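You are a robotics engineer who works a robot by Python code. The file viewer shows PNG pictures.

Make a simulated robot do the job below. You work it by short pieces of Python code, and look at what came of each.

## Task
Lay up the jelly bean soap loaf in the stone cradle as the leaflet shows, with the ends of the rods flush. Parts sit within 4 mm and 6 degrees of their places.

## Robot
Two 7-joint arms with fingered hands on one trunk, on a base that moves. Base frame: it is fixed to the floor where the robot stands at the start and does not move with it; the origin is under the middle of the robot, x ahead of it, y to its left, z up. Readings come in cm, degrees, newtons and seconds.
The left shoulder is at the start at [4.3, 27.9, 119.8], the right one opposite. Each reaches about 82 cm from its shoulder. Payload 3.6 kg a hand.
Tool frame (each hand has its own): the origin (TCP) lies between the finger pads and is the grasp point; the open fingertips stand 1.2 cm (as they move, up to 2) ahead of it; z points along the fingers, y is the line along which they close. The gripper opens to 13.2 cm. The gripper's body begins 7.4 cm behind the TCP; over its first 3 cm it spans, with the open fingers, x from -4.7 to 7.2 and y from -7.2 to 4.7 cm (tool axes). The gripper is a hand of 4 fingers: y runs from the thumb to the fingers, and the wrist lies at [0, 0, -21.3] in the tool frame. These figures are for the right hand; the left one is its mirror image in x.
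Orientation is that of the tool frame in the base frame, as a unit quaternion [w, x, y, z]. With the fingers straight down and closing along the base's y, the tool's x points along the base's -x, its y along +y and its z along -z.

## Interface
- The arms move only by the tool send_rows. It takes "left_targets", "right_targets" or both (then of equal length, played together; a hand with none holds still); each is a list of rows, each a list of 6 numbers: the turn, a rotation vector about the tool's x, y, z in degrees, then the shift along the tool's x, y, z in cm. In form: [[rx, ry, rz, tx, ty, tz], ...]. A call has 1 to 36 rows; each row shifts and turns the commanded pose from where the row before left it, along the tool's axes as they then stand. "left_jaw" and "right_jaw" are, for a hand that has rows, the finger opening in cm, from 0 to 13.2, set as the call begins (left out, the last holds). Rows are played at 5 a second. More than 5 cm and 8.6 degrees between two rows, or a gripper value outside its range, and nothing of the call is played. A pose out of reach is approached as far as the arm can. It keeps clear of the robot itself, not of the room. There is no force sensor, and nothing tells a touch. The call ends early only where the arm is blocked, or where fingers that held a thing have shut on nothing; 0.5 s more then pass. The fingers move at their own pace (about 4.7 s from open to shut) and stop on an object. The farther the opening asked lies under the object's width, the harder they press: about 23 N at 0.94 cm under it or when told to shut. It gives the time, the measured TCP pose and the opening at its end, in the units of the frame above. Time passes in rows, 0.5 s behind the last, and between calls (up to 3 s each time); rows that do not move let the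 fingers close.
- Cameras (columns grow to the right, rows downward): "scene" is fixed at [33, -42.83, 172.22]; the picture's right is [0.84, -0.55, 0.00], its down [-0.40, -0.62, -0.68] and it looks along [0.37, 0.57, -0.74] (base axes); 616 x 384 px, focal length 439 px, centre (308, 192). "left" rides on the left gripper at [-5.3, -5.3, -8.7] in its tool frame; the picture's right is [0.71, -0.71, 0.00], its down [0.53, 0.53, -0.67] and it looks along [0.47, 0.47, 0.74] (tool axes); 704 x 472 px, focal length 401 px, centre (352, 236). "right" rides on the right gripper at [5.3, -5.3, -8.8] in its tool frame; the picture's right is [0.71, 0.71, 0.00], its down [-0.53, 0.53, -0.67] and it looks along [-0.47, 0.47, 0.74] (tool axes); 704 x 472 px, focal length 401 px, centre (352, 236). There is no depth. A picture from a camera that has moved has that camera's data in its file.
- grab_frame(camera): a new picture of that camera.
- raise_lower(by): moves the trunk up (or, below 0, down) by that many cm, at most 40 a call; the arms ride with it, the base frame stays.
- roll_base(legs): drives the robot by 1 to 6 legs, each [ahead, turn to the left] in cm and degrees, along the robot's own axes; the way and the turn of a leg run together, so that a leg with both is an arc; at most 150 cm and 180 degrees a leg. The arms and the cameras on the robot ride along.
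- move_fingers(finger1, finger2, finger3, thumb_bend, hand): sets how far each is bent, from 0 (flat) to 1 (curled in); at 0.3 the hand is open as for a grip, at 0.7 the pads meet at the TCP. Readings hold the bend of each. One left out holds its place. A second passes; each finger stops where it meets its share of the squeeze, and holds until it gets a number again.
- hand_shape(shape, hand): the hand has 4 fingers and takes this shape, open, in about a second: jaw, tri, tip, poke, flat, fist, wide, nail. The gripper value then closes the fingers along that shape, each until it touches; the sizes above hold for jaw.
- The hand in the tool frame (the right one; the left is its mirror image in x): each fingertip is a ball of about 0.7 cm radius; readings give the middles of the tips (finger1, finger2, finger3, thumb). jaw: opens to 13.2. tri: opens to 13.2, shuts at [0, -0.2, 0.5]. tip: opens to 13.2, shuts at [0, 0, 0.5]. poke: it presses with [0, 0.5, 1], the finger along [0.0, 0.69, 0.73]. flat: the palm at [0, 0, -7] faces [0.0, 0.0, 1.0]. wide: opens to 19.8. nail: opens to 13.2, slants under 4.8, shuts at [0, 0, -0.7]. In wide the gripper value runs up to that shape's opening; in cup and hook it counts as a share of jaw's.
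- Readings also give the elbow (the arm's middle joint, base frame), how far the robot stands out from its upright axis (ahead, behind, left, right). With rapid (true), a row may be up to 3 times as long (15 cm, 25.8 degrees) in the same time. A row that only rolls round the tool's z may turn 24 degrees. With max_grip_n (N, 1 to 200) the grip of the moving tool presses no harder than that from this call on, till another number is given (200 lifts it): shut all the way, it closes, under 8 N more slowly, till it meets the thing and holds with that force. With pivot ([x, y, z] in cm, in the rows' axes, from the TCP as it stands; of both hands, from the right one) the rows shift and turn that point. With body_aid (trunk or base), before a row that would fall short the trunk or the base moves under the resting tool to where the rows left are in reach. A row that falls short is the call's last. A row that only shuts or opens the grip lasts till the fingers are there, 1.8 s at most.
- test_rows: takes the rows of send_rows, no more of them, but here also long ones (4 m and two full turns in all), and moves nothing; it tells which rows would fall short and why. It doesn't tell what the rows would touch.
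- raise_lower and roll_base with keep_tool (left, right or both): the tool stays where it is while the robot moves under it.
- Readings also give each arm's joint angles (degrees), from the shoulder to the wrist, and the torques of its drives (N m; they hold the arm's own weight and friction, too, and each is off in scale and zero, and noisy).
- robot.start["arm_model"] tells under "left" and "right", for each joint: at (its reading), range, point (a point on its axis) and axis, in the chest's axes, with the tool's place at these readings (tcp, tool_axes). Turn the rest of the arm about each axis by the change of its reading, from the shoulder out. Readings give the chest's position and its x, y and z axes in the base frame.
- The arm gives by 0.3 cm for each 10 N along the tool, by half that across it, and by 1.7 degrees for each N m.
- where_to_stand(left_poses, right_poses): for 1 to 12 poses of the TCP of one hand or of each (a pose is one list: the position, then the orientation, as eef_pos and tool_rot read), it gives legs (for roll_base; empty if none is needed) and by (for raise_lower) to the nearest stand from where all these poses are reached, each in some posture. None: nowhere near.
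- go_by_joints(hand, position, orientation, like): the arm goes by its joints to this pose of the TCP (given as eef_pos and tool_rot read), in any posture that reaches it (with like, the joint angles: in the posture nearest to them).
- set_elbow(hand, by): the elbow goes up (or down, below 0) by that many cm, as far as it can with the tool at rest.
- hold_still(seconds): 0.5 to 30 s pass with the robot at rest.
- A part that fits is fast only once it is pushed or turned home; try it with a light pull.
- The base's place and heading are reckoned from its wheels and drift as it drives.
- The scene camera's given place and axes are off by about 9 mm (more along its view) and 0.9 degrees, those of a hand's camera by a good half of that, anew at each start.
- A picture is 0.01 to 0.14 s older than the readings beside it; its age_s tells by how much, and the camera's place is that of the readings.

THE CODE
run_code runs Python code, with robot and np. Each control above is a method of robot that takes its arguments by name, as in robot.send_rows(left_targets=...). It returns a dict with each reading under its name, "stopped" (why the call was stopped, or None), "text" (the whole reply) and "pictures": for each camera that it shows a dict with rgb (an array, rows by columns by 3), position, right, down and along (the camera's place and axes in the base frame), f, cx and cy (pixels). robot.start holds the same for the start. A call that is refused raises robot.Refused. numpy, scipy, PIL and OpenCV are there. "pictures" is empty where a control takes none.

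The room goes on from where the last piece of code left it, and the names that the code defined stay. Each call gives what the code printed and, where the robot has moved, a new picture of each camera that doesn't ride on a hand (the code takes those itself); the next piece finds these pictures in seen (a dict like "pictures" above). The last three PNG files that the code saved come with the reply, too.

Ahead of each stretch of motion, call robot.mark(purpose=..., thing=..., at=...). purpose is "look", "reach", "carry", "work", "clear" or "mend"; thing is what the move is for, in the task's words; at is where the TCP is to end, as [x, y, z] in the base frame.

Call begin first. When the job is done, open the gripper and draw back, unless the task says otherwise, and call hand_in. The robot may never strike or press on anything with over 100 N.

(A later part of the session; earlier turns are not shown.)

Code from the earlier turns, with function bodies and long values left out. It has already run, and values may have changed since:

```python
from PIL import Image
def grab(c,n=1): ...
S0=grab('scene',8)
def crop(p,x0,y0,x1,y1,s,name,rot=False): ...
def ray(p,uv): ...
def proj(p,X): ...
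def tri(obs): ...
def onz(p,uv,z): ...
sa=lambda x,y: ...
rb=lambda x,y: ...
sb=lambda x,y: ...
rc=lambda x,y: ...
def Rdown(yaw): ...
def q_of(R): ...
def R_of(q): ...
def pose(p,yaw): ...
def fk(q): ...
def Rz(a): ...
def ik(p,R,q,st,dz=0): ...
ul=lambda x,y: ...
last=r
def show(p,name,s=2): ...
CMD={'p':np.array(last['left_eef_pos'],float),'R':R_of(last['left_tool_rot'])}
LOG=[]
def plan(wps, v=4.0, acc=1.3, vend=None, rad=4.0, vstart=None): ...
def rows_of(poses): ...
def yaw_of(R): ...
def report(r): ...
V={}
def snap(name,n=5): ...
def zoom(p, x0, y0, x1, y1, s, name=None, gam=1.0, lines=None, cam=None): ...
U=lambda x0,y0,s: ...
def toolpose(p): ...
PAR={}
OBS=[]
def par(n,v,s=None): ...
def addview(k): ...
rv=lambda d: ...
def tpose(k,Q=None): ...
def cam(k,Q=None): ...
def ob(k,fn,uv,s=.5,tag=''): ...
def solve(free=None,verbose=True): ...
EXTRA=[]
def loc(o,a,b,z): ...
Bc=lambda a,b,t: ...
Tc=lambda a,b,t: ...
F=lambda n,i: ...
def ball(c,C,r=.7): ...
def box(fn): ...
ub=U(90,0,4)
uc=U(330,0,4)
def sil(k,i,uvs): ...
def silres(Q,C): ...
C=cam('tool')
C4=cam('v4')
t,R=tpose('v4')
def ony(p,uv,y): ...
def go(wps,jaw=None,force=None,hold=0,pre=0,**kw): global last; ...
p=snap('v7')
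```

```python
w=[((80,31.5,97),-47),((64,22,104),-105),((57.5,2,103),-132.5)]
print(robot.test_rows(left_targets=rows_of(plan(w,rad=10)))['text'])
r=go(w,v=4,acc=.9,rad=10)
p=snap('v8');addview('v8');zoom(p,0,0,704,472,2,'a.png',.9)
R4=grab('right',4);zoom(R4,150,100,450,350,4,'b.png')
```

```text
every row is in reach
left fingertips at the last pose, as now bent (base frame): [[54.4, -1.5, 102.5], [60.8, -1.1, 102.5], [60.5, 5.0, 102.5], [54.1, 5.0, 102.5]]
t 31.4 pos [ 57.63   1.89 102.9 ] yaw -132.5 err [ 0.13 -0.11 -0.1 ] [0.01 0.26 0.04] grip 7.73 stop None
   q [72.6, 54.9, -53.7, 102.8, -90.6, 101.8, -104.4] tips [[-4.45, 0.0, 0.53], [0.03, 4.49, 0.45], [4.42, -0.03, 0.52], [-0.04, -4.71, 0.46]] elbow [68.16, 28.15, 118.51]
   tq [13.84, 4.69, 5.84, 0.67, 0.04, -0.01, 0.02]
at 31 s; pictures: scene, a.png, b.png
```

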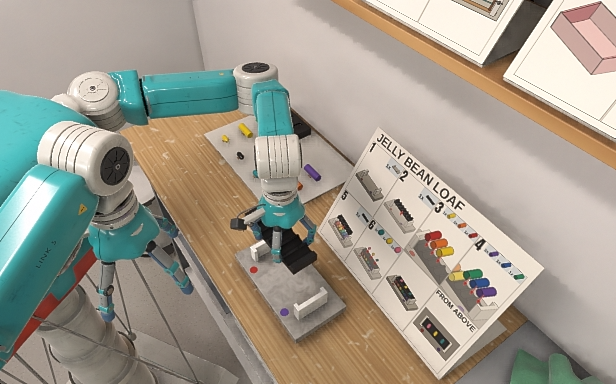

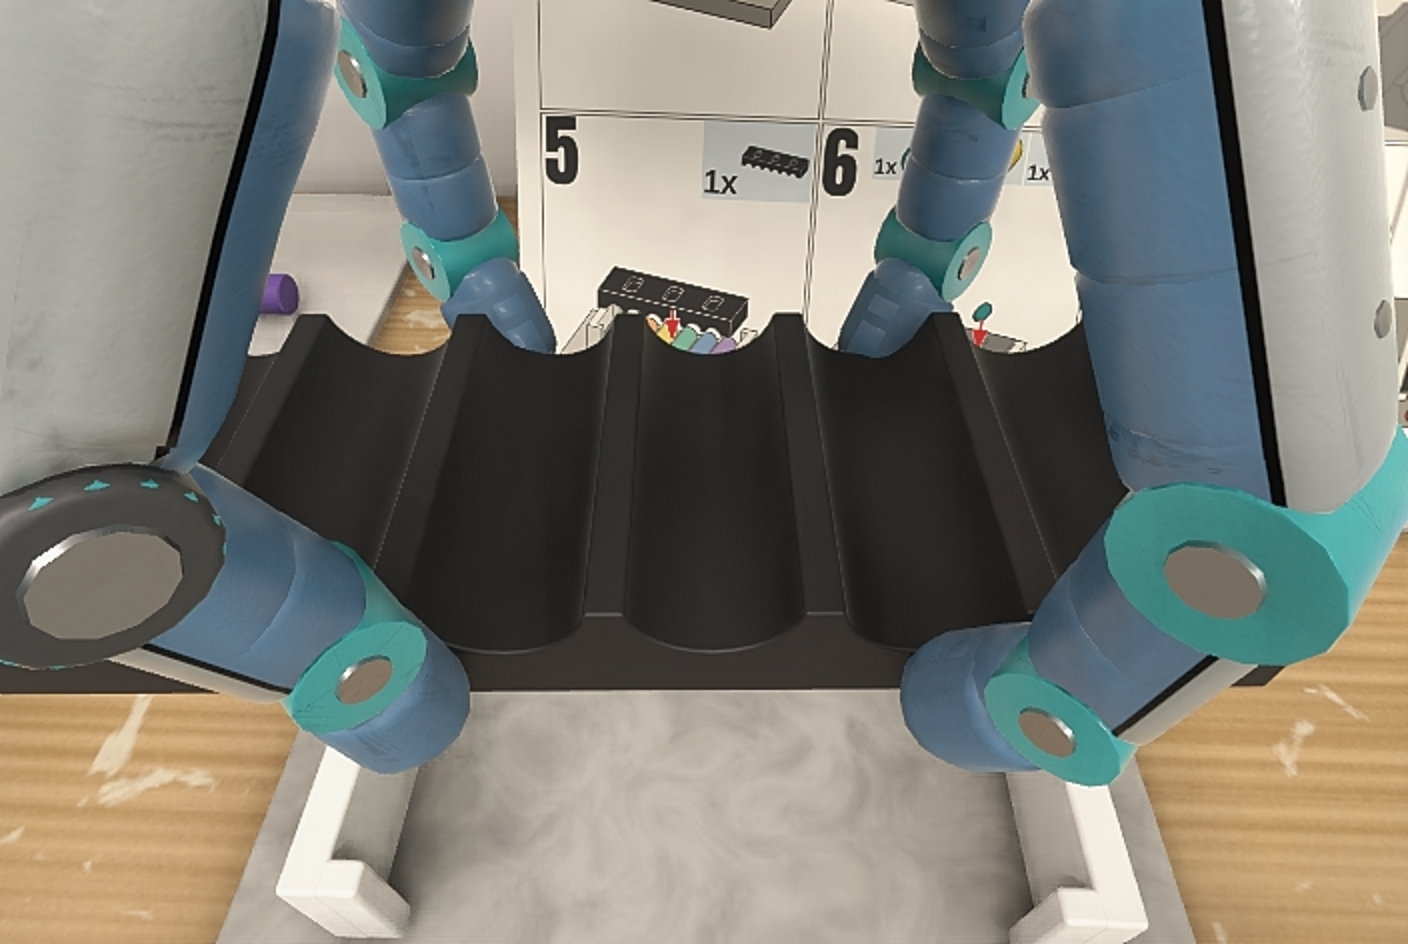

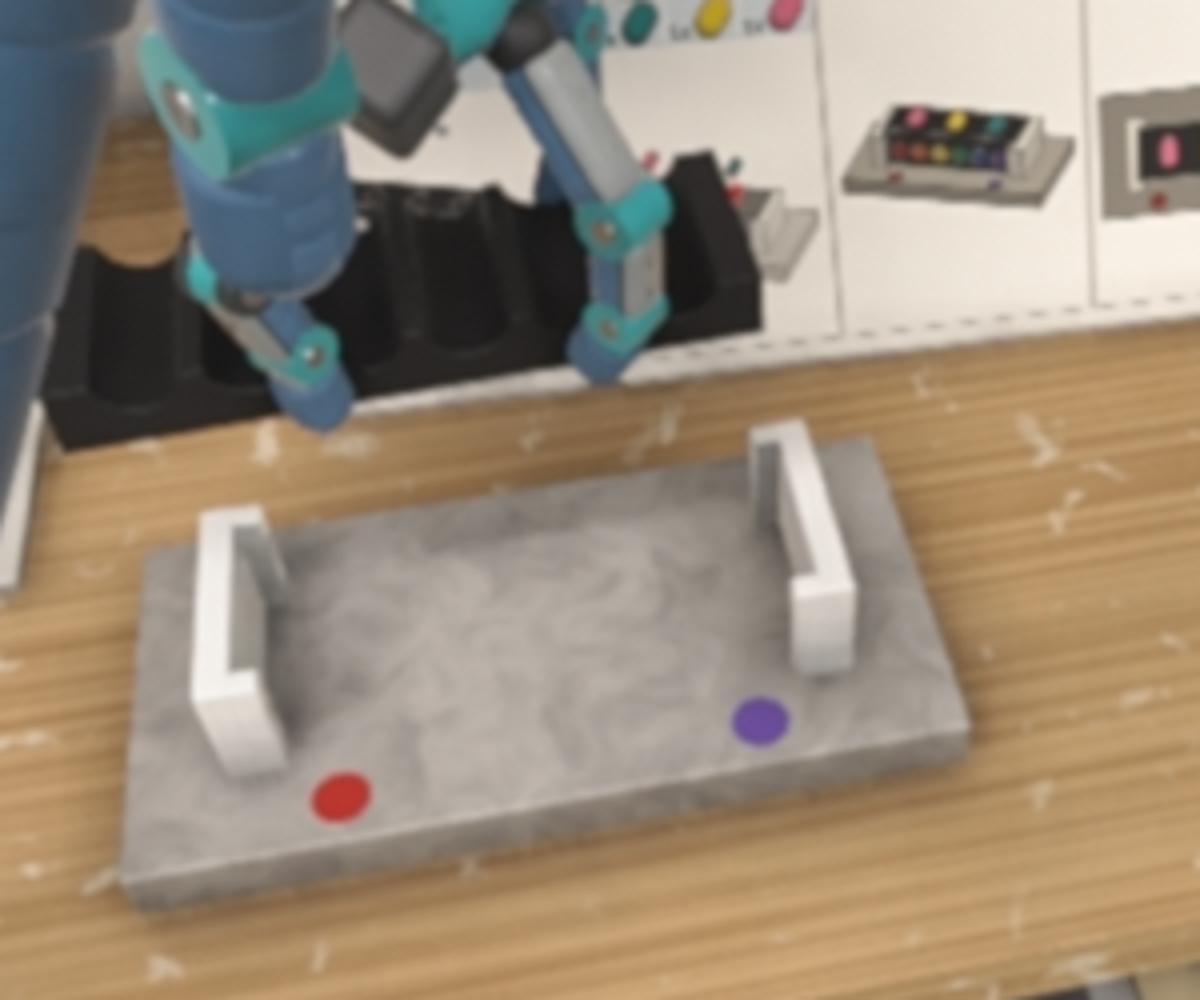

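```python
def tile(ims,name,cols=None):
    cols=cols or len(ims);w=max(i.width for i in ims);h=max(i.height for i in ims)
    W=Image.new('RGB',(w*cols,h*((len(ims)+cols-1)//cols)))
    for i,im in enumerate(ims):W.paste(im,(w*(i%cols),h*(i//cols)))
    W.save(name)
p=V['v8']
tile([zoom(p,120,362,220,472,8,gam=2.2),zoom(p,490,362,590,472,8,gam=2.2)],'a.png')
R4=grab('right',10)
tile([zoom(R4,175,215,255,335,9,gam=1.6),zoom(R4,320,190,400,310,9,gam=1.6)],'b.png')
```

```text
at 31 s; pictures: a.png, b.png
```

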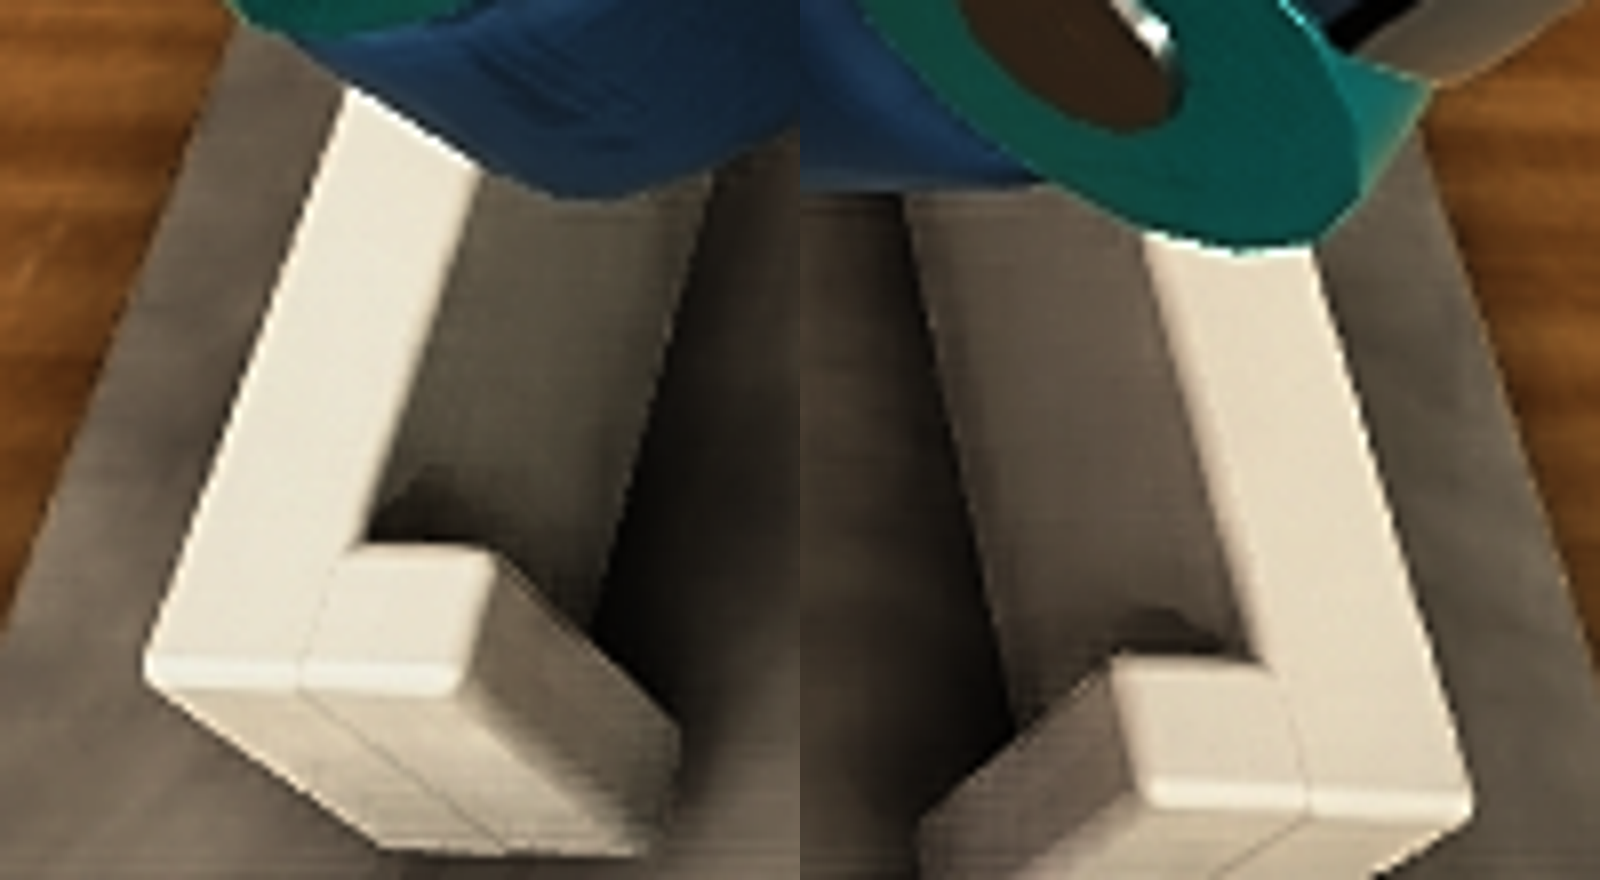

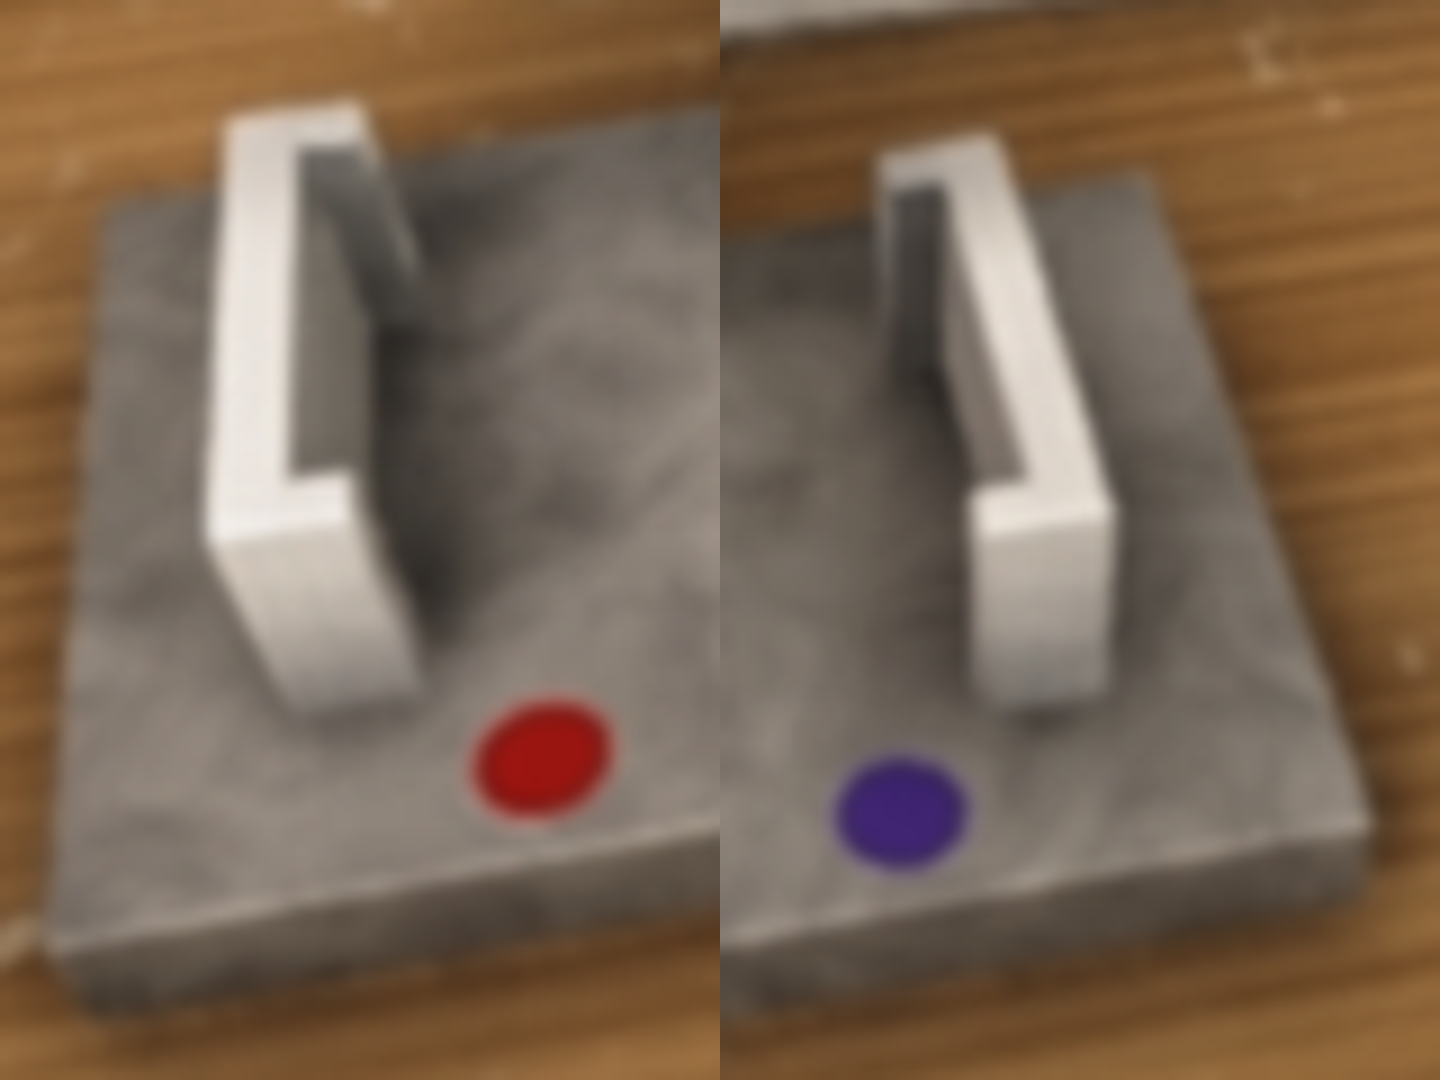

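```python
FIX={'S':S0,'R':R4}
par('ct_S',[0,0,0],2.);par('cr_S',[0,0,0],1.5);par('ct_R',[0,0,0],.35);par('cr_R',[0,0,0],.4)
_cam=cam
def cam(k,Q=None):
    Q=Q or PAR
    if k in FIX:
        p=FIX[k];Rc=rv(Q['cr_'+k])@np.array([p['right'],p['down'],p['along']]).T
        return dict(position=p['position']+Q['ct_'+k],right=Rc[:,0],down=Rc[:,1],along=Rc[:,2],f=p['f'],cx=p['cx'],cy=p['cy'])
    return _cam(k,Q)
LIN=[]
def obl(k,fa,fb,uvs,s=.5): LIN.append((k,fa,fb,np.array(uvs),s))
def linres(Q,C):
    o=[np.zeros(0)]
    for k,fa,fb,uv,s in LIN:
        c=C.get(k) or cam(k,Q);a=proj(c,fa(Q));b=proj(c,fb(Q));d=(b-a)/np.linalg.norm(b-a);o.append(((uv-a)@np.array([-d[1],d[0]]))/s)
    return np.concatenate(o)
EXTRA.append(linres)
par('K',[58.6,1.7,92]);par('Ki',[8.5,2.9]);par('Kt',[.85,.85,.85]);par('zs',88.2);par('hw',4);par('Ks',[12,6.5]);par('Kd',[6.2,5.2])
def Kc(sa_,ia,sb_,ib,top):
    # sa_: +1 red end; ia: -1 lip tip,0 inner,1 outer; sb_: +1 near side; ib: 0 inner,1 outer
    return lambda Q:loc(Q['K'],sa_*(Q['Ki'][0]+{-1:-Q['Kt'][0],0:0,1:Q['Kt'][1]}[ia]),sb_*(Q['Ki'][1]+ib*Q['Kt'][2]),Q['zs'][0]+top*Q['hw'][0])
Ks=lambda a,b:(lambda Q:loc(Q['K'],a*Q['Ks'][0],b*Q['Ks'][1],Q['zs'][0]))
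Kd=lambda a:(lambda Q:loc(Q['K'],a*Q['Kd'][0],Q['Kd'][1],Q['zs'][0]))
a=U(120,362,8);b_=U(390,362,8)
for c,uv in [((1,1,1,1,1),a(137,678)),((1,0,1,0,1),a(355,544)),((1,-1,1,0,1),a(497,549)),((1,-1,1,1,1),a(457,694)),((1,1,1,1,0),a(378,849)),((1,0,1,1,0),a(510,853)),((1,-1,1,1,0),a(652,858)),((1,-1,1,0,0),a(686,728)),
 ((-1,1,1,1,1),b_(1481,816)),((-1,0,1,0,1),b_(1266,662)),((-1,-1,1,0,1),b_(1112,653)),((-1,-1,1,1,1),b_(1146,803)),((-1,-1,1,0,0),b_(915,822))]: ob('v8',Kc(*c),uv,.6,c)
obl('v8',Kc(1,1,1,1,1),Kc(1,1,-1,1,1),[a(346,92),a(245,375)]);obl('v8',Kc(-1,1,1,1,1),Kc(-1,1,-1,1,1),[b_(1313,260),b_(1395,530)])
obl('v8',Kc(1,0,1,1,0),Kc(1,0,-1,1,0),[a(714,180),a(595,630)]);obl('v8',Kc(-1,0,1,1,0),Kc(-1,0,-1,1,0),[b_(902,200),b_(1016,725)])
obl('v8',Ks(1,1),Ks(1,-1),[a(235,30),ul(216,942)]);obl('v8',Ks(-1,1),Ks(-1,-1),[b_(1422,130),ul(1196,942)])
a=U(175,215,9);b_=U(240,190,9)
for c,uv in [((1,1,1,1,1),a(206,543)),((1,1,-1,1,1),a(224,116)),((1,-1,-1,1,1),a(360,100)),((1,0,-1,0,1),a(297,148)),((1,0,1,0,1),a(288,478)),((1,-1,1,0,1),a(353,470)),((1,-1,1,1,1),a(353,526)),((1,1,1,1,0),a(293,718)),
 ((-1,1,1,1,1),b_(1118,514)),((-1,1,-1,1,1),b_(996,134)),((-1,-1,-1,1,1),b_(877,150)),((-1,0,-1,0,1),b_(945,182)),((-1,0,1,0,1),b_(1030,478)),((-1,-1,1,0,1),b_(970,485)),((-1,1,1,1,0),b_(1108,697))]: ob('R',Kc(*c),uv,.6,c)
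for fn,uv in [(Ks(1,1),a(45,950)),(Ks(1,-1),a(105,203)),(Ks(-1,1),b_(1375,823)),(Ks(-1,-1),b_(1150,170))]: ob('R',fn,uv,.7,'Ks')
ob('R',Kd(1),a(542,759),.3);ob('R',Kd(-1),b_(902,812),.3)
for fn,xy in [(Kd(1),(289,498)),(Kd(-1),(595,921)),(Ks(1,1),(98,347)),(Ks(1,-1),(562,90)),(Ks(-1,1),(708,1202)),(Ks(-1,-1),(1215,862)),(Kc(1,1,1,1,1),(252,272)),(Kc(1,1,-1,1,1),(530,119)),(Kc(1,-1,-1,1,1),(570,171)),(Kc(-1,1,1,1,1),(738,905)),(Kc(-1,1,1,1,0),(738,1001)),(Kc(-1,1,-1,1,1),(1029,724)),(Kc(-1,-1,-1,1,1),(977,667)),(Kc(-1,-1,1,1,1),(688,845))]: ob('S',fn,sb(*xy),.4,xy)
for fn,xy in [(Tc(-1,-1,1),(1044,345)),(Tc(1,-1,1),(772,97)),(Tc(1,1,1),(639,152)),(Tc(-1,1,0),(907,457)),(Bc(1,-1,1),(1213,545)),(Bc(1,1,1),(1110,452)),(Bc(-1,-1,0),(770,798)),(lambda Q:Q['e_green'],(654,342)),(lambda Q:Q['e_yellow'],(497,408))]: ob('S',fn,sa(*xy),.4,xy)
# held slab: pose in tool frame
t6,R6=tpose('v6');HB0=(R6.T@(np.array([81.9,32.42,86.8])-t6),R6.T@Rz(1.4))
par('Ht',[0,0,0]);par('Hr',[0,0,0],[1,1,2]);par('pitch',2.5)
def Hp(Q,x): return HB0[0]+HB0[1]@(Q['Ht']+rv(Q['Hr'])@np.array(x))
Hc=lambda a,b,t:(lambda Q:Hp(Q,[a*Q['LW'][0]/2,b*Q['LW'][1]/2,t*Q['h'][0]]))
Hr_=lambda i,b:(lambda Q:Hp(Q,[i*Q['pitch'][0],b*Q['LW'][1]/2,Q['h'][0]]))
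def W_(k,fn): 
    def g(Q):
        t,R=tpose(k,Q);return t+R@fn(Q)
    return g
for i,b,xy in [(-2,1,(312,314)),(-1,1,(471,314)),(0,1,(630,313)),(1,1,(789,313)),(2,1,(947,312)),(0,-1,(603,614)),(1,-1,(824,613))]: ob('tool',Hr_(i,b),ul(*xy),.7,('H',i,b))
obl('tool',Hc(-1,-1,0),Hc(1,-1,0),[ul(20,694),ul(700,689)],.7);ob('tool',Hc(1,-1,0),ul(1271,684),.8,'Hc')
c=U(150,100,4)
for cc,xy in [((-1,-1,0),(68,451)),((1,-1,0),(761,329)),((1,1,1),(713,151))]: ob('R',W_('v8',Hc(*cc)),c(*xy),.7,cc)
for i,xy in [(-2,ub(481,1083)),(-1,ub(711,1084)),(1,uc(207,1088)),(2,uc(435,1089))]: ob('v2',lambda Q,i=i:loc(Q['B'],i*Q['pitch'][0],Q['LW'][1]/2,Q['zm'][0]+Q['h'][0]),xy)
for k,g,rd,tc in [('v3',(659,47),None,(831,255)),('v7',(662,150),None,None)]:
    ob(k,lambda Q:Q['e_green'],ul(*g),.7)
    if tc: ob(k,Tc(-1,1,0),ul(*tc),.7)
for i,b,xy in [(0,1,(641,329)),(1,1,(794,330)),(0,-1,(614,624)),(-1,-1,(402,623)),(1,-1,(827,626))]: ob('v3',lambda Q,i=i,b=b:loc(Q['B'],i*Q['pitch'][0],b*Q['LW'][1]/2,Q['zm'][0]+Q['h'][0]),ul(*xy),.7)
import time;t0=time.time();solve();print(time.time()-t0)
for k in V: print(k,PAR['dt_'+k],PAR['dr_'+k])
```

```text
rms 0.5401466839174104
mt [-0.19  0.05  0.46] +- [0.03 0.03 0.04]
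mr [-0.09 -0.08 -0.27] +- [0.06 0.07 0.08]
zm [86.89] +- [0.07]
B [81.79 32.57  0.73] +- [0.03 0.06 0.1 ]
T [88.19 48.66 90.66] +- [0.04 0.09 0.12]
LW [16.68  5.53] +- [0.04 0.02]
h [1.76 2.34] +- [0.02 0.02]
e_green [81.26 49.16 87.84] +- [0.04 0.13 0.09]
e_yellow [75.26 49.19 87.75] +- [0.06 0.18 0.16]
e_blue [75.43 36.12 87.79] +- [0.04 0.08 0.1 ]
tabFL [93.84 75.97 85.87] +- [0.19 0.66 0.28]
sw [0.7] +- [0.02]
s0 [ 6.89 -1.31] +- [0.04 0.04]
s1 [ 6.15 -1.2 ] +- [0.04 0.04]
e_red [81.42 36.19 87.78] +- [0.03 0.11 0.13]
ct_S [-1.   -0.59 -0.71] +- [0.41 0.33 0.55]
cr_S [ 0.08 -0.47 -1.13] +- [0.23 0.28 0.11]
ct_R [-0.29 -0.08  0.43] +- [0.17 0.16 0.19]
cr_R [ 0.21 -0.13  0.08] +- [0.15 0.23 0.16]
K [58.03  1.49 90.81] +- [0.07 0.05 0.11]
Ki [8.54 2.88] +- [0.05 0.03]
Kt [0.82 0.94 0.74] +- [0.02 0.02 0.01]
zs [88.02] +- [0.15]
hw [3.94] +- [0.04]
Ks [12.47  6.42] +- [0.07 0.05]
Kd [6.28 4.96] +- [0.04 0.04]
Ht [-0.04 -0.    0.1 ] +- [0.01 0.05 0.05]
Hr [-0.46 -0.2   0.52] +- [0.25 0.19 0.14]
pitch [2.5] +- [0.01]
  out v8 (1, 0, 1, 1, 0) [-2.28 -0.13]
4.205497980117798
v0 [0.01 0.01 0.  ] [-0.   -0.01  0.01]
v1 [0.01 0.02 0.02] [ 0.04  0.   -0.01]
v2 [ 0.03 -0.07 -0.02] [-0.02  0.   -0.  ]
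v3 [-0.02  0.01  0.  ] [-0.03 -0.01 -0.02]
v4 [0. 0. 0.] [ 0. -0.  0.]
v5 [0. 0. 0.] [-0.  0.  0.]
v6 [ 0.  0. -0.] [ 0. -0.  0.]
v7 [-0.02 -0.   -0.  ] [-0.    0.    0.02]
v8 [-0.01  0.01 -0.01] [0.01 0.   0.03]
at 31 s; pictures: none, as the robot has not moved
```

```python
def slab_target(dz):
    Rs=HB0[1]@rv(PAR['Hr']);ax=Rdown(0)@Rs[:,0];yaw=PAR['K'][2]-180-np.degrees(np.arctan2(ax[1],ax[0]))
    p=np.array([PAR['K'][0],PAR['K'][1],PAR['zs'][0]+dz])-Rdown(yaw)@Hp(PAR,[0,0,0]);return p,yaw
def cradle():
    o=[]
    for s in(1,-1):
        for t in(0,1):o.append([Kc(s,ia,sb_,ib,t)(PAR) for ia,sb_,ib in[(1,1,1),(-1,1,1),(-1,1,0),(0,1,0),(0,-1,0),(-1,-1,0),(-1,-1,1),(1,-1,1),(1,1,1)]])
    return o
pt,yw=slab_target(7.0);print(pt,yw)
t,R=tpose('v8');OFF=t-V['v8']['cp'];print(OFF,yaw_of(R)-yaw_of(V['v8']['cR']))
r=go([(pt-OFF*[1,1,0],yw)],v=2.5,acc=.8,vend=.5)
p=snap('v9');addview('v9');zoom(p,0,0,704,472,2,'a.png',1,cradle(),cam('v9'))
R5=grab('right',8);zoom(R5,150,130,420,330,5,'b.png',.8)
```

```text
[58.12  0.51 96.19] -134.7992246241944
[ 0.02 -0.18 -0.11] 0.029598466203822227
t 33.3 pos [58.13  0.65 96.23] yaw -134.6 err [ 0.04 -0.03  0.04] [0.06 0.15 0.23] grip 7.72 stop None
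   q [67.4, 51.9, -57.9, 99.6, -97.6, 95.5, -109.2] tips [[-4.45, 0.0, 0.53], [0.03, 4.49, 0.45], [4.42, -0.03, 0.52], [0.01, -4.56, 0.45]] elbow [67.58, 28.12, 115.08]
   tq [14.57, 3.99, 5.95, 0.83, 0.03, 0.0, 0.01]
at 33 s; pictures: scene, a.png, b.png
```

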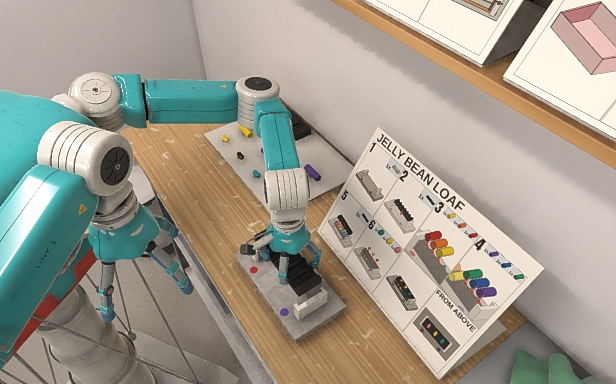

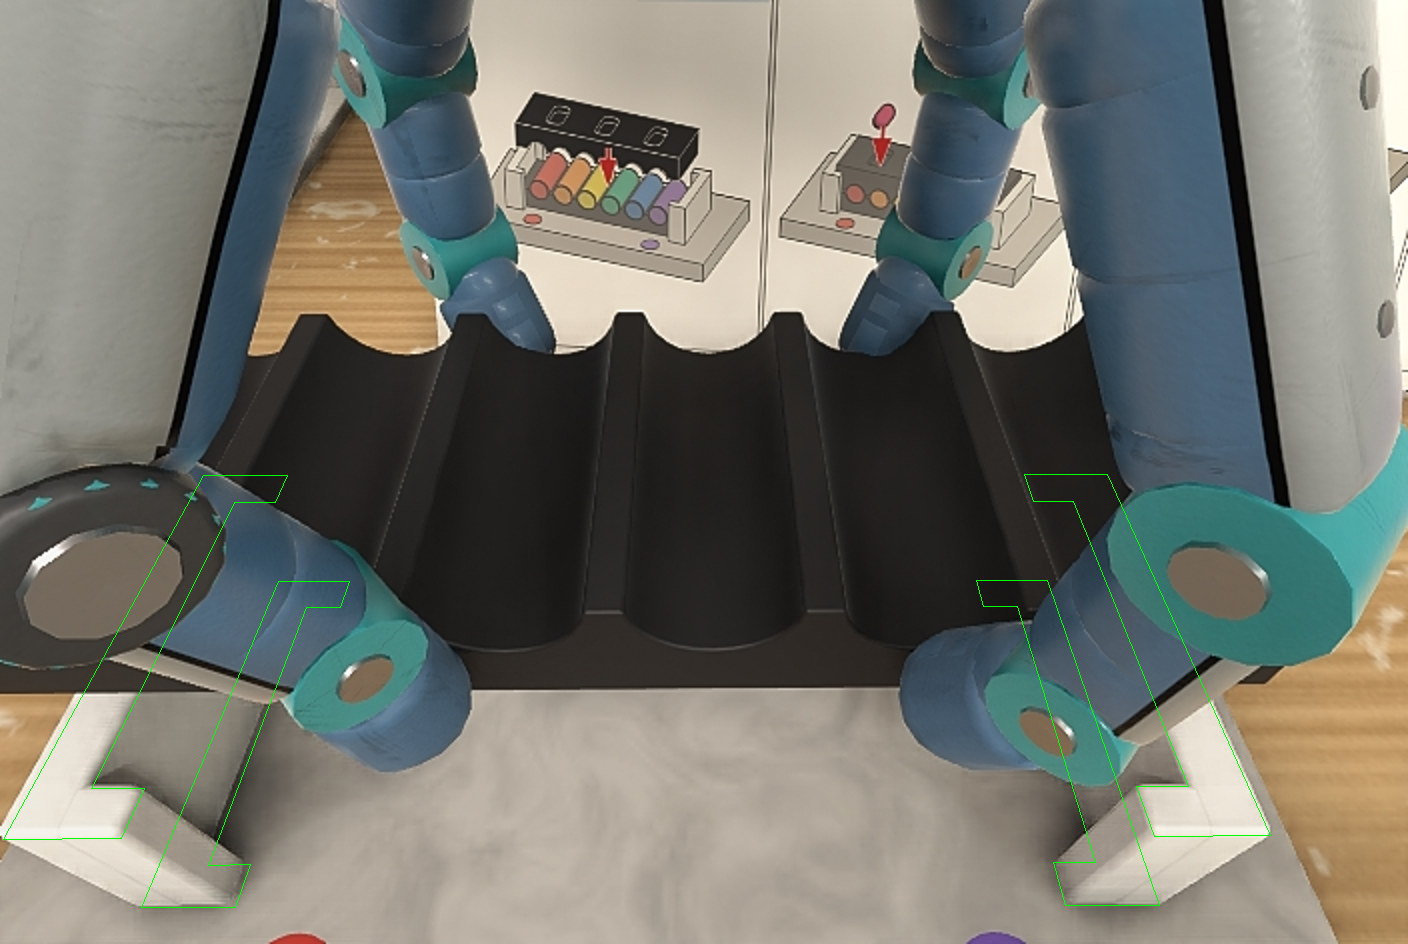

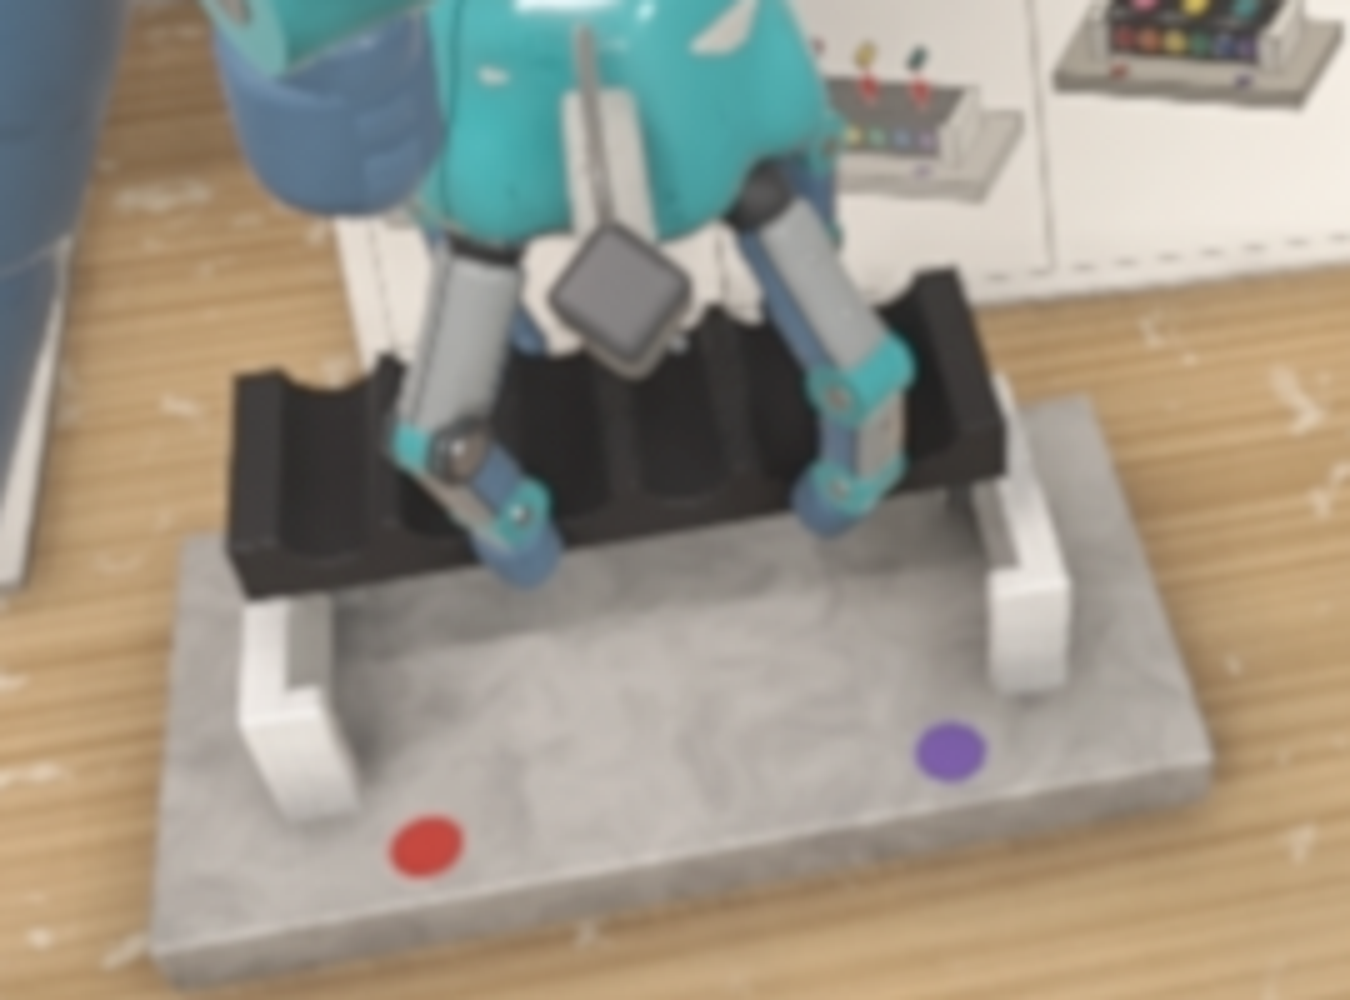

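```python
for c,xy in [((1,0,1,0,1),(88,786)),((1,-1,1,0,1),(140,787)),((1,-1,1,1,1),(117,838)),((1,1,1,1,0),(138,906)),((1,-1,1,1,0),(234,906)),((1,-1,1,0,0),(246,865)),((-1,1,1,1,1),(1272,834)),((-1,0,1,0,1),(1187,784)),((-1,-1,1,0,1),(1136,785)),((-1,-1,1,1,1),(1153,836)),((-1,1,1,1,0),(1160,904)),((-1,-1,1,1,0),(1064,905)),((-1,-1,1,0,0),(1053,863))]: ob('v9',Kc(*c),ul(*xy),.8,c)
ob('v9',Hc(1,-1,0) if False else Kc(1,1,1,1,1),ul(-3,837),1.2)
for i,o in enumerate(OBS):
    if o[0]=='tool' and o[4] and o[4][0]=='H' and len(o[4])==3:
        xy={(-2,1):(314,314),(-1,1):(472,313),(0,1):(630,312),(1,1):(789,311),(2,1):(947,310),(0,-1):(604,612),(1,-1):(825,610)}[o[4][1:]];OBS[i]=(o[0],o[1],ul(*xy),o[3],o[4])
    if o[4]=='Hc':OBS[i]=(o[0],o[1],ul(1271,682),o[3],o[4])
LIN[-1]=LIN[-1][:3]+(np.array([ul(20,693),ul(700,687)]),.7)
c=U(150,130,5)
for cc,xy in [((-1,-1,0),(247,603)),((1,-1,0),(1004,474)),((1,1,1),(955,267)),((-1,1,1),(235,376))]: ob('R',W_('v9',Hc(*cc)),c(*xy),.8,cc)
solve(verbose=False)
for n in['mt','mr','zm','K','Ki','zs','hw','Ht','Hr','dt_v9','dr_v9']:print(n,PAR[n])
def slab_rel(k):
    for a_,b2 in((-1,-1),(-1,1),(1,1),(1,-1)):
        x=W_(k,Hc(a_,b2,0))(PAR)-[PAR['K'][0],PAR['K'][1],PAR['zs'][0]];print('  corner',Rz(-PAR['K'][2])@x)
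slab_rel('v9')
pt,yw=slab_target(4.35);t,R=tpose('v9');OFF=t-V['v9']['cp'];dy=yaw_of(R)-yaw_of(V['v9']['cR']);print(pt,yw,OFF,dy)
r=go([(pt-OFF,yw-dy)],v=1,acc=.5,vend=.3)
p=snap('v10');addview('v10');zoom(p,0,0,704,472,2,'a.png',1,cradle(),cam('v10'));slab_rel('v10')
R5=grab('right',8);zoom(R5,170,170,400,330,6,'b.png',.8)
tile([zoom(p,0,320,130,440,6),zoom(p,560,320,690,440,6)],'c.png')
```

```text
mt [-0.19  0.05  0.46]
mr [-0.09 -0.08 -0.26]
zm [86.9]
K [58.02  1.51 90.8 ]
Ki [8.51 2.88]
zs [88.1]
hw [3.93]
Ht [-0.03  0.02  0.1 ]
Hr [-0.49 -0.33  0.52]
dt_v9 [-0.   -0.01 -0.02]
dr_v9 [-0.01 -0.01  0.01]
  corner [8.45 2.8  6.93]
  corner [ 8.47 -2.72  6.86]
  corner [-8.2  -2.78  6.96]
  corner [-8.22  2.74  7.03]
[58.09  0.53 93.61] -134.82064264062177 [-0.01 -0.02  0.02] 0.1907841184747383
t 35.0 pos [58.17  0.46 93.63] yaw -135.2 err [ 0.07 -0.09  0.04] [ 0.06  0.15 -0.22] grip 7.72 stop None
   q [65.4, 50.8, -59.4, 98.5, -100.0, 93.1, -110.4] tips [[-4.45, 0.0, 0.53], [0.03, 4.49, 0.45], [4.42, -0.03, 0.52], [0.01, -4.56, 0.45]] elbow [67.47, 27.77, 113.83]
   tq [14.64, 3.6, 5.74, 0.7, 0.0, 0.03, -0.07]
  corner [8.28 2.67 4.36]
  corner [ 8.24 -2.85  4.29]
  corner [-8.43 -2.73  4.38]
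  corner [-8.39  2.79  4.45]
at 35 s; pictures: scene, a.png, b.png, c.png
```

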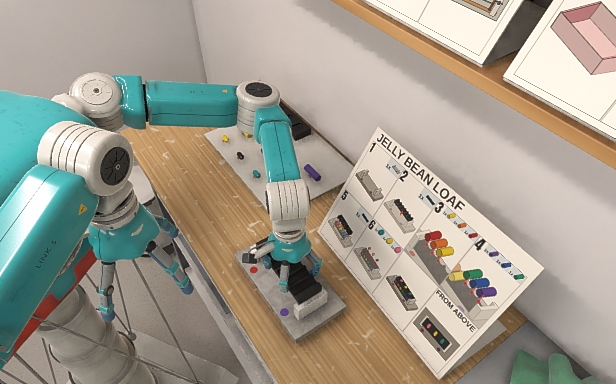

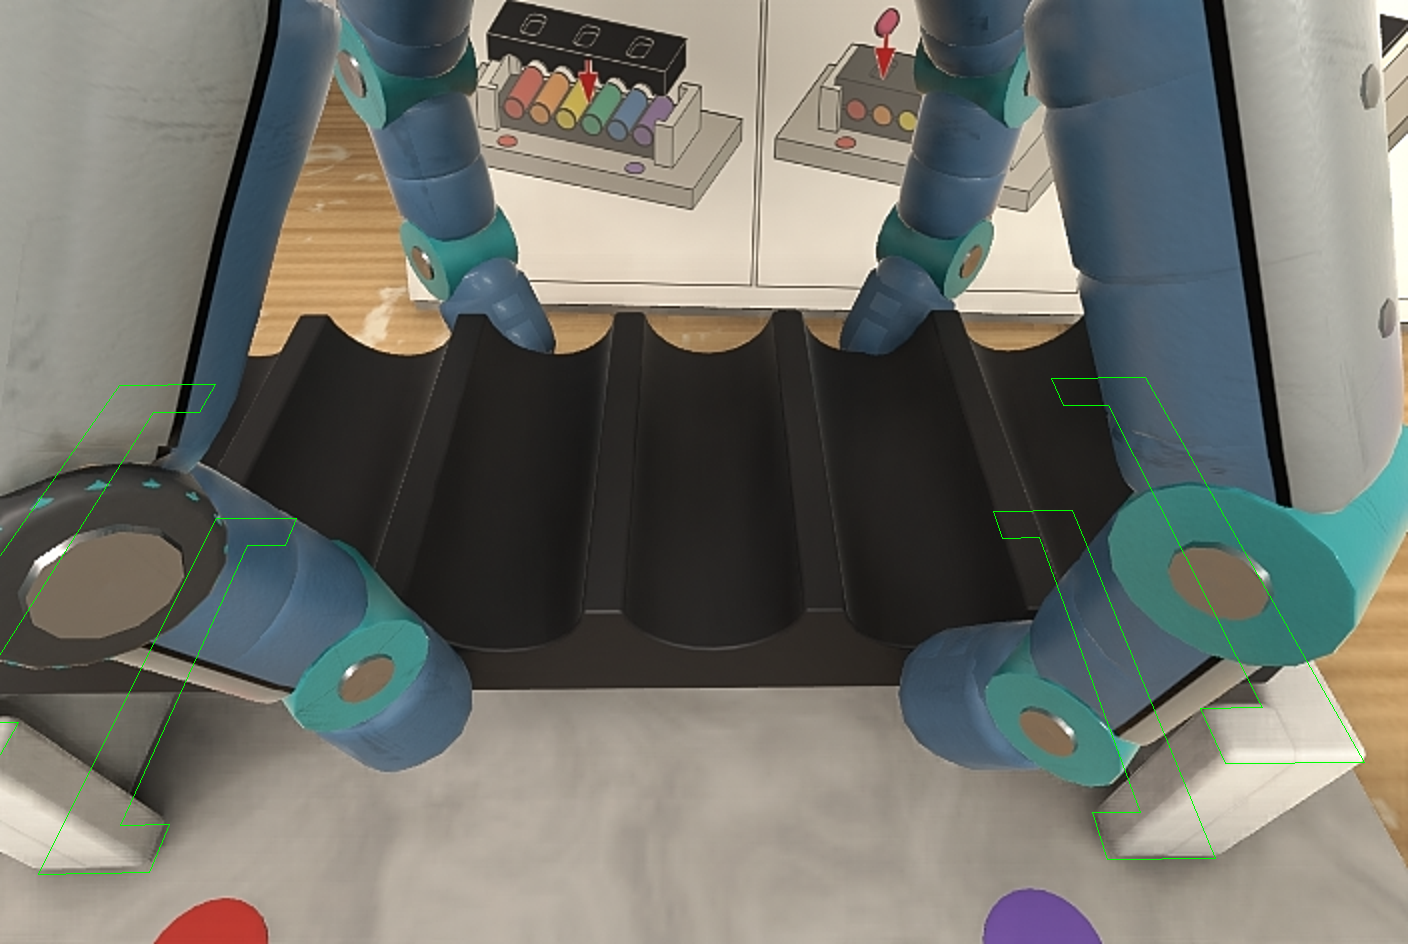

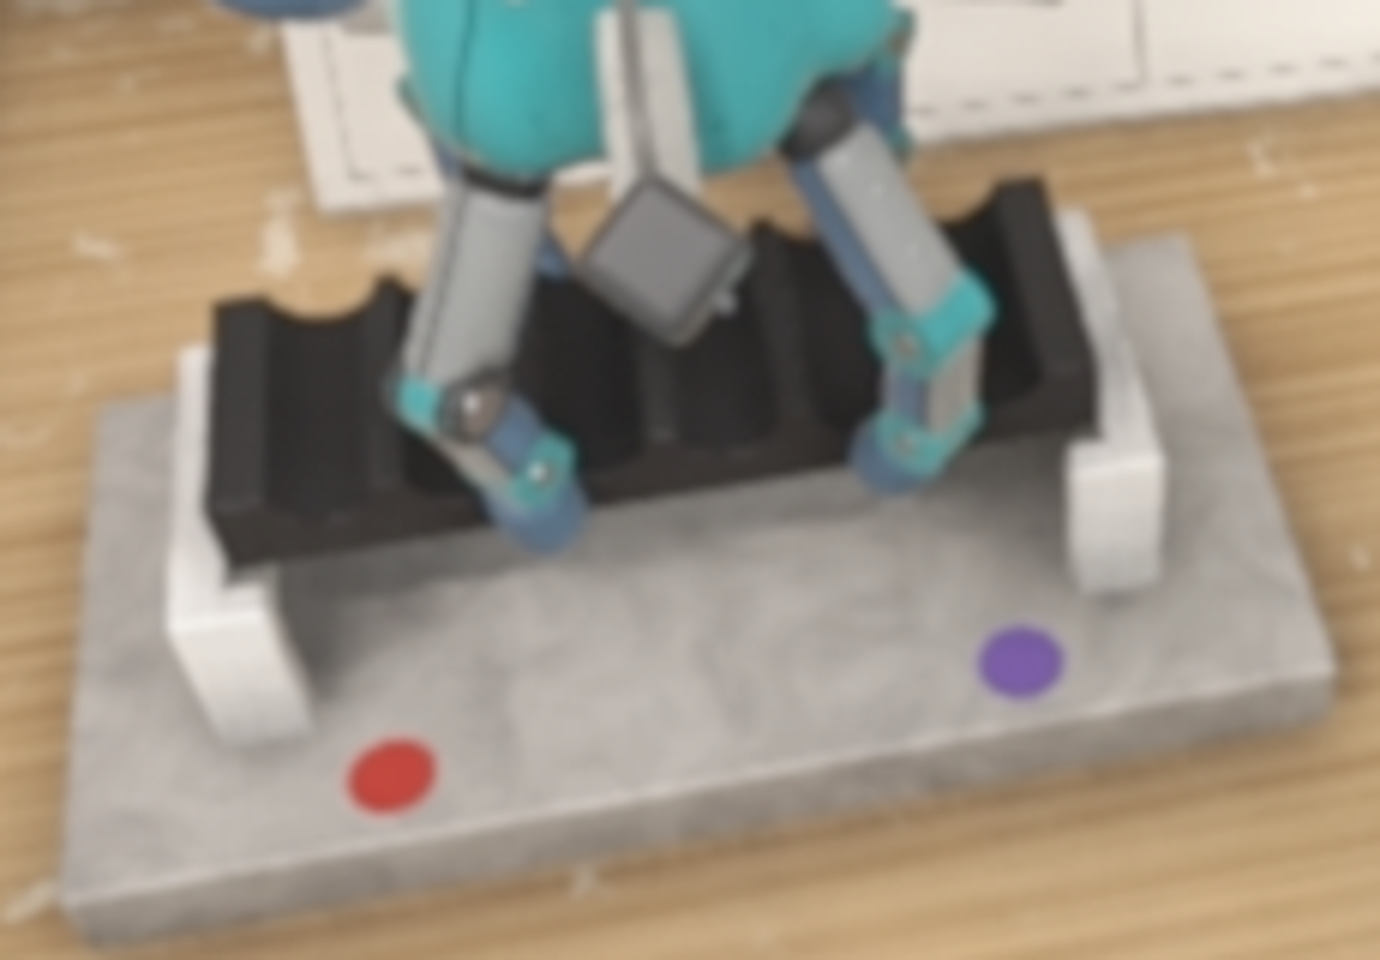

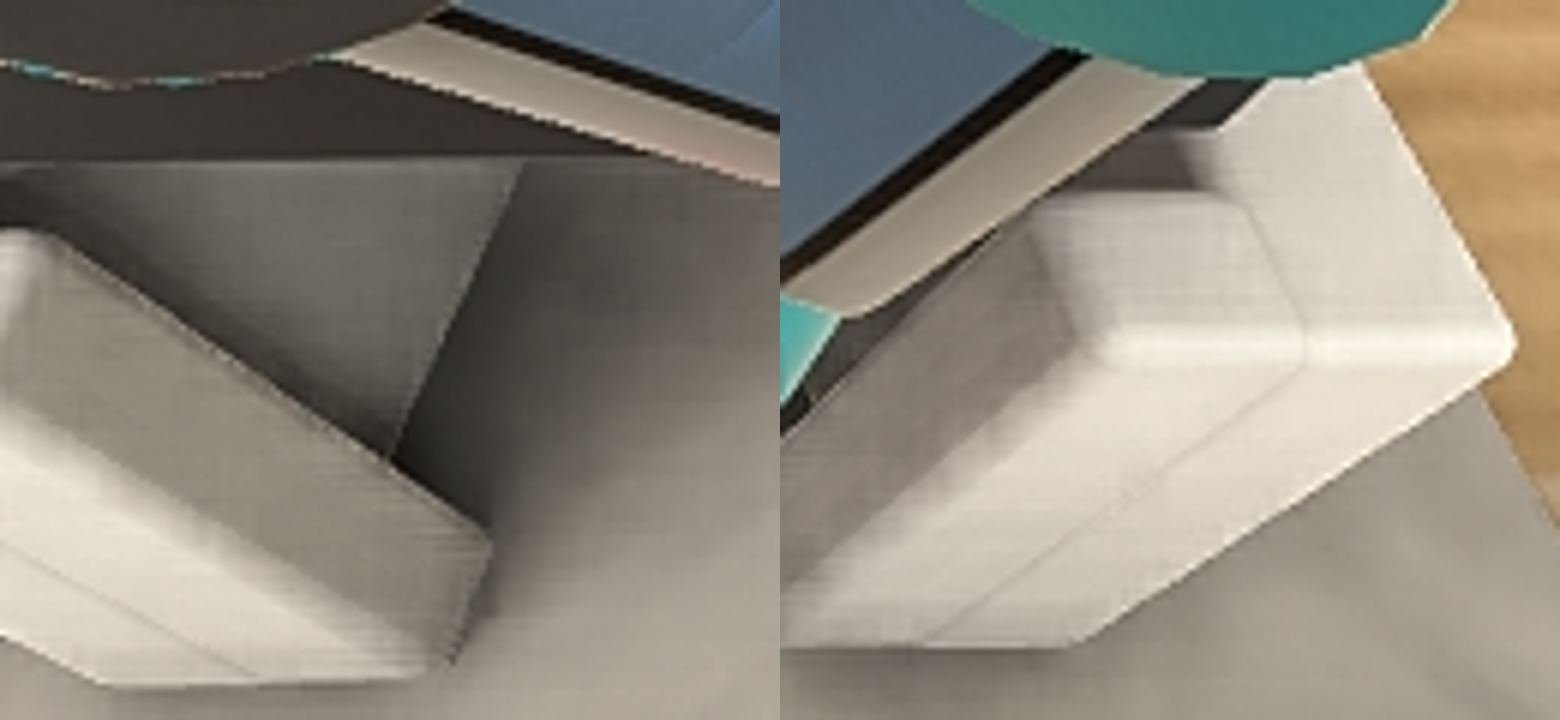

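```python
a=U(0,320,6);b_=U(430,320,6)
for c,uv in [((1,-1,1,0,0),a(496,535)),((1,1,1,1,0),a(103,685)),((1,-1,1,1,0),a(443,678)),((-1,1,1,1,0),b_(1078,646)),((-1,1,1,1,1),b_(1530,360)),((-1,0,1,0,1),b_(1215,190)),((-1,-1,1,0,1),b_(1030,192))]: ob('v10',Kc(*c),uv,.8,c)
solve(verbose=False);slab_rel('v10');print(PAR['Ki'],PAR['K'],PAR['zs'])
pt,yw=slab_target(3.2);t,R=tpose('v10');OFF=t-V['v10']['cp'];dy=yaw_of(R)-yaw_of(V['v10']['cR']);print(pt,yw,OFF,dy,CMD['p'],yaw_of(CMD['R']))
r=go([(pt-OFF+[0,0,.9],yw-dy),(pt-OFF,yw-dy)],v=.35,acc=.3,vend=.3,rad=.1)
p=snap('v11');addview('v11');zoom(p,0,0,704,472,2,'a.png',1,cradle(),cam('v11'));slab_rel('v11')
R5=grab('right',8);zoom(R5,170,170,400,330,5,'b.png',.8)
```

```text
corner [8.27 2.7  4.19]
  corner [ 8.25 -2.82  4.12]
  corner [-8.41 -2.74  4.23]
  corner [-8.38  2.78  4.29]
[8.48 2.87] [58.    1.5  90.75] [88.21]
[58.07  0.53 92.57] -134.8672468269458 [-0.   -0.1  -0.02] -0.12222184588313212 [58.1   0.55 93.59] -135.0114267590965
t 36.5 pos [58.09  0.57 92.63] yaw -134.7 err [ 0.01 -0.05  0.04] [0.12 0.3  0.03] grip 7.71 stop None
   q [64.4, 50.5, -60.0, 98.3, -100.8, 92.1, -110.1] tips [[-4.45, 0.0, 0.53], [0.03, 4.49, 0.45], [4.42, -0.03, 0.52], [0.01, -4.56, 0.45]] elbow [67.56, 28.05, 113.9]
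   tq [14.9, 4.67, 5.82, 0.74, -0.1, 0.1, -0.02]
  corner [8.35 2.82 3.2 ]
  corner [ 8.36 -2.7   3.12]
  corner [-8.3  -2.74  3.2 ]
  corner [-8.31  2.78  3.28]
at 36 s; pictures: scene, a.png, b.png
```

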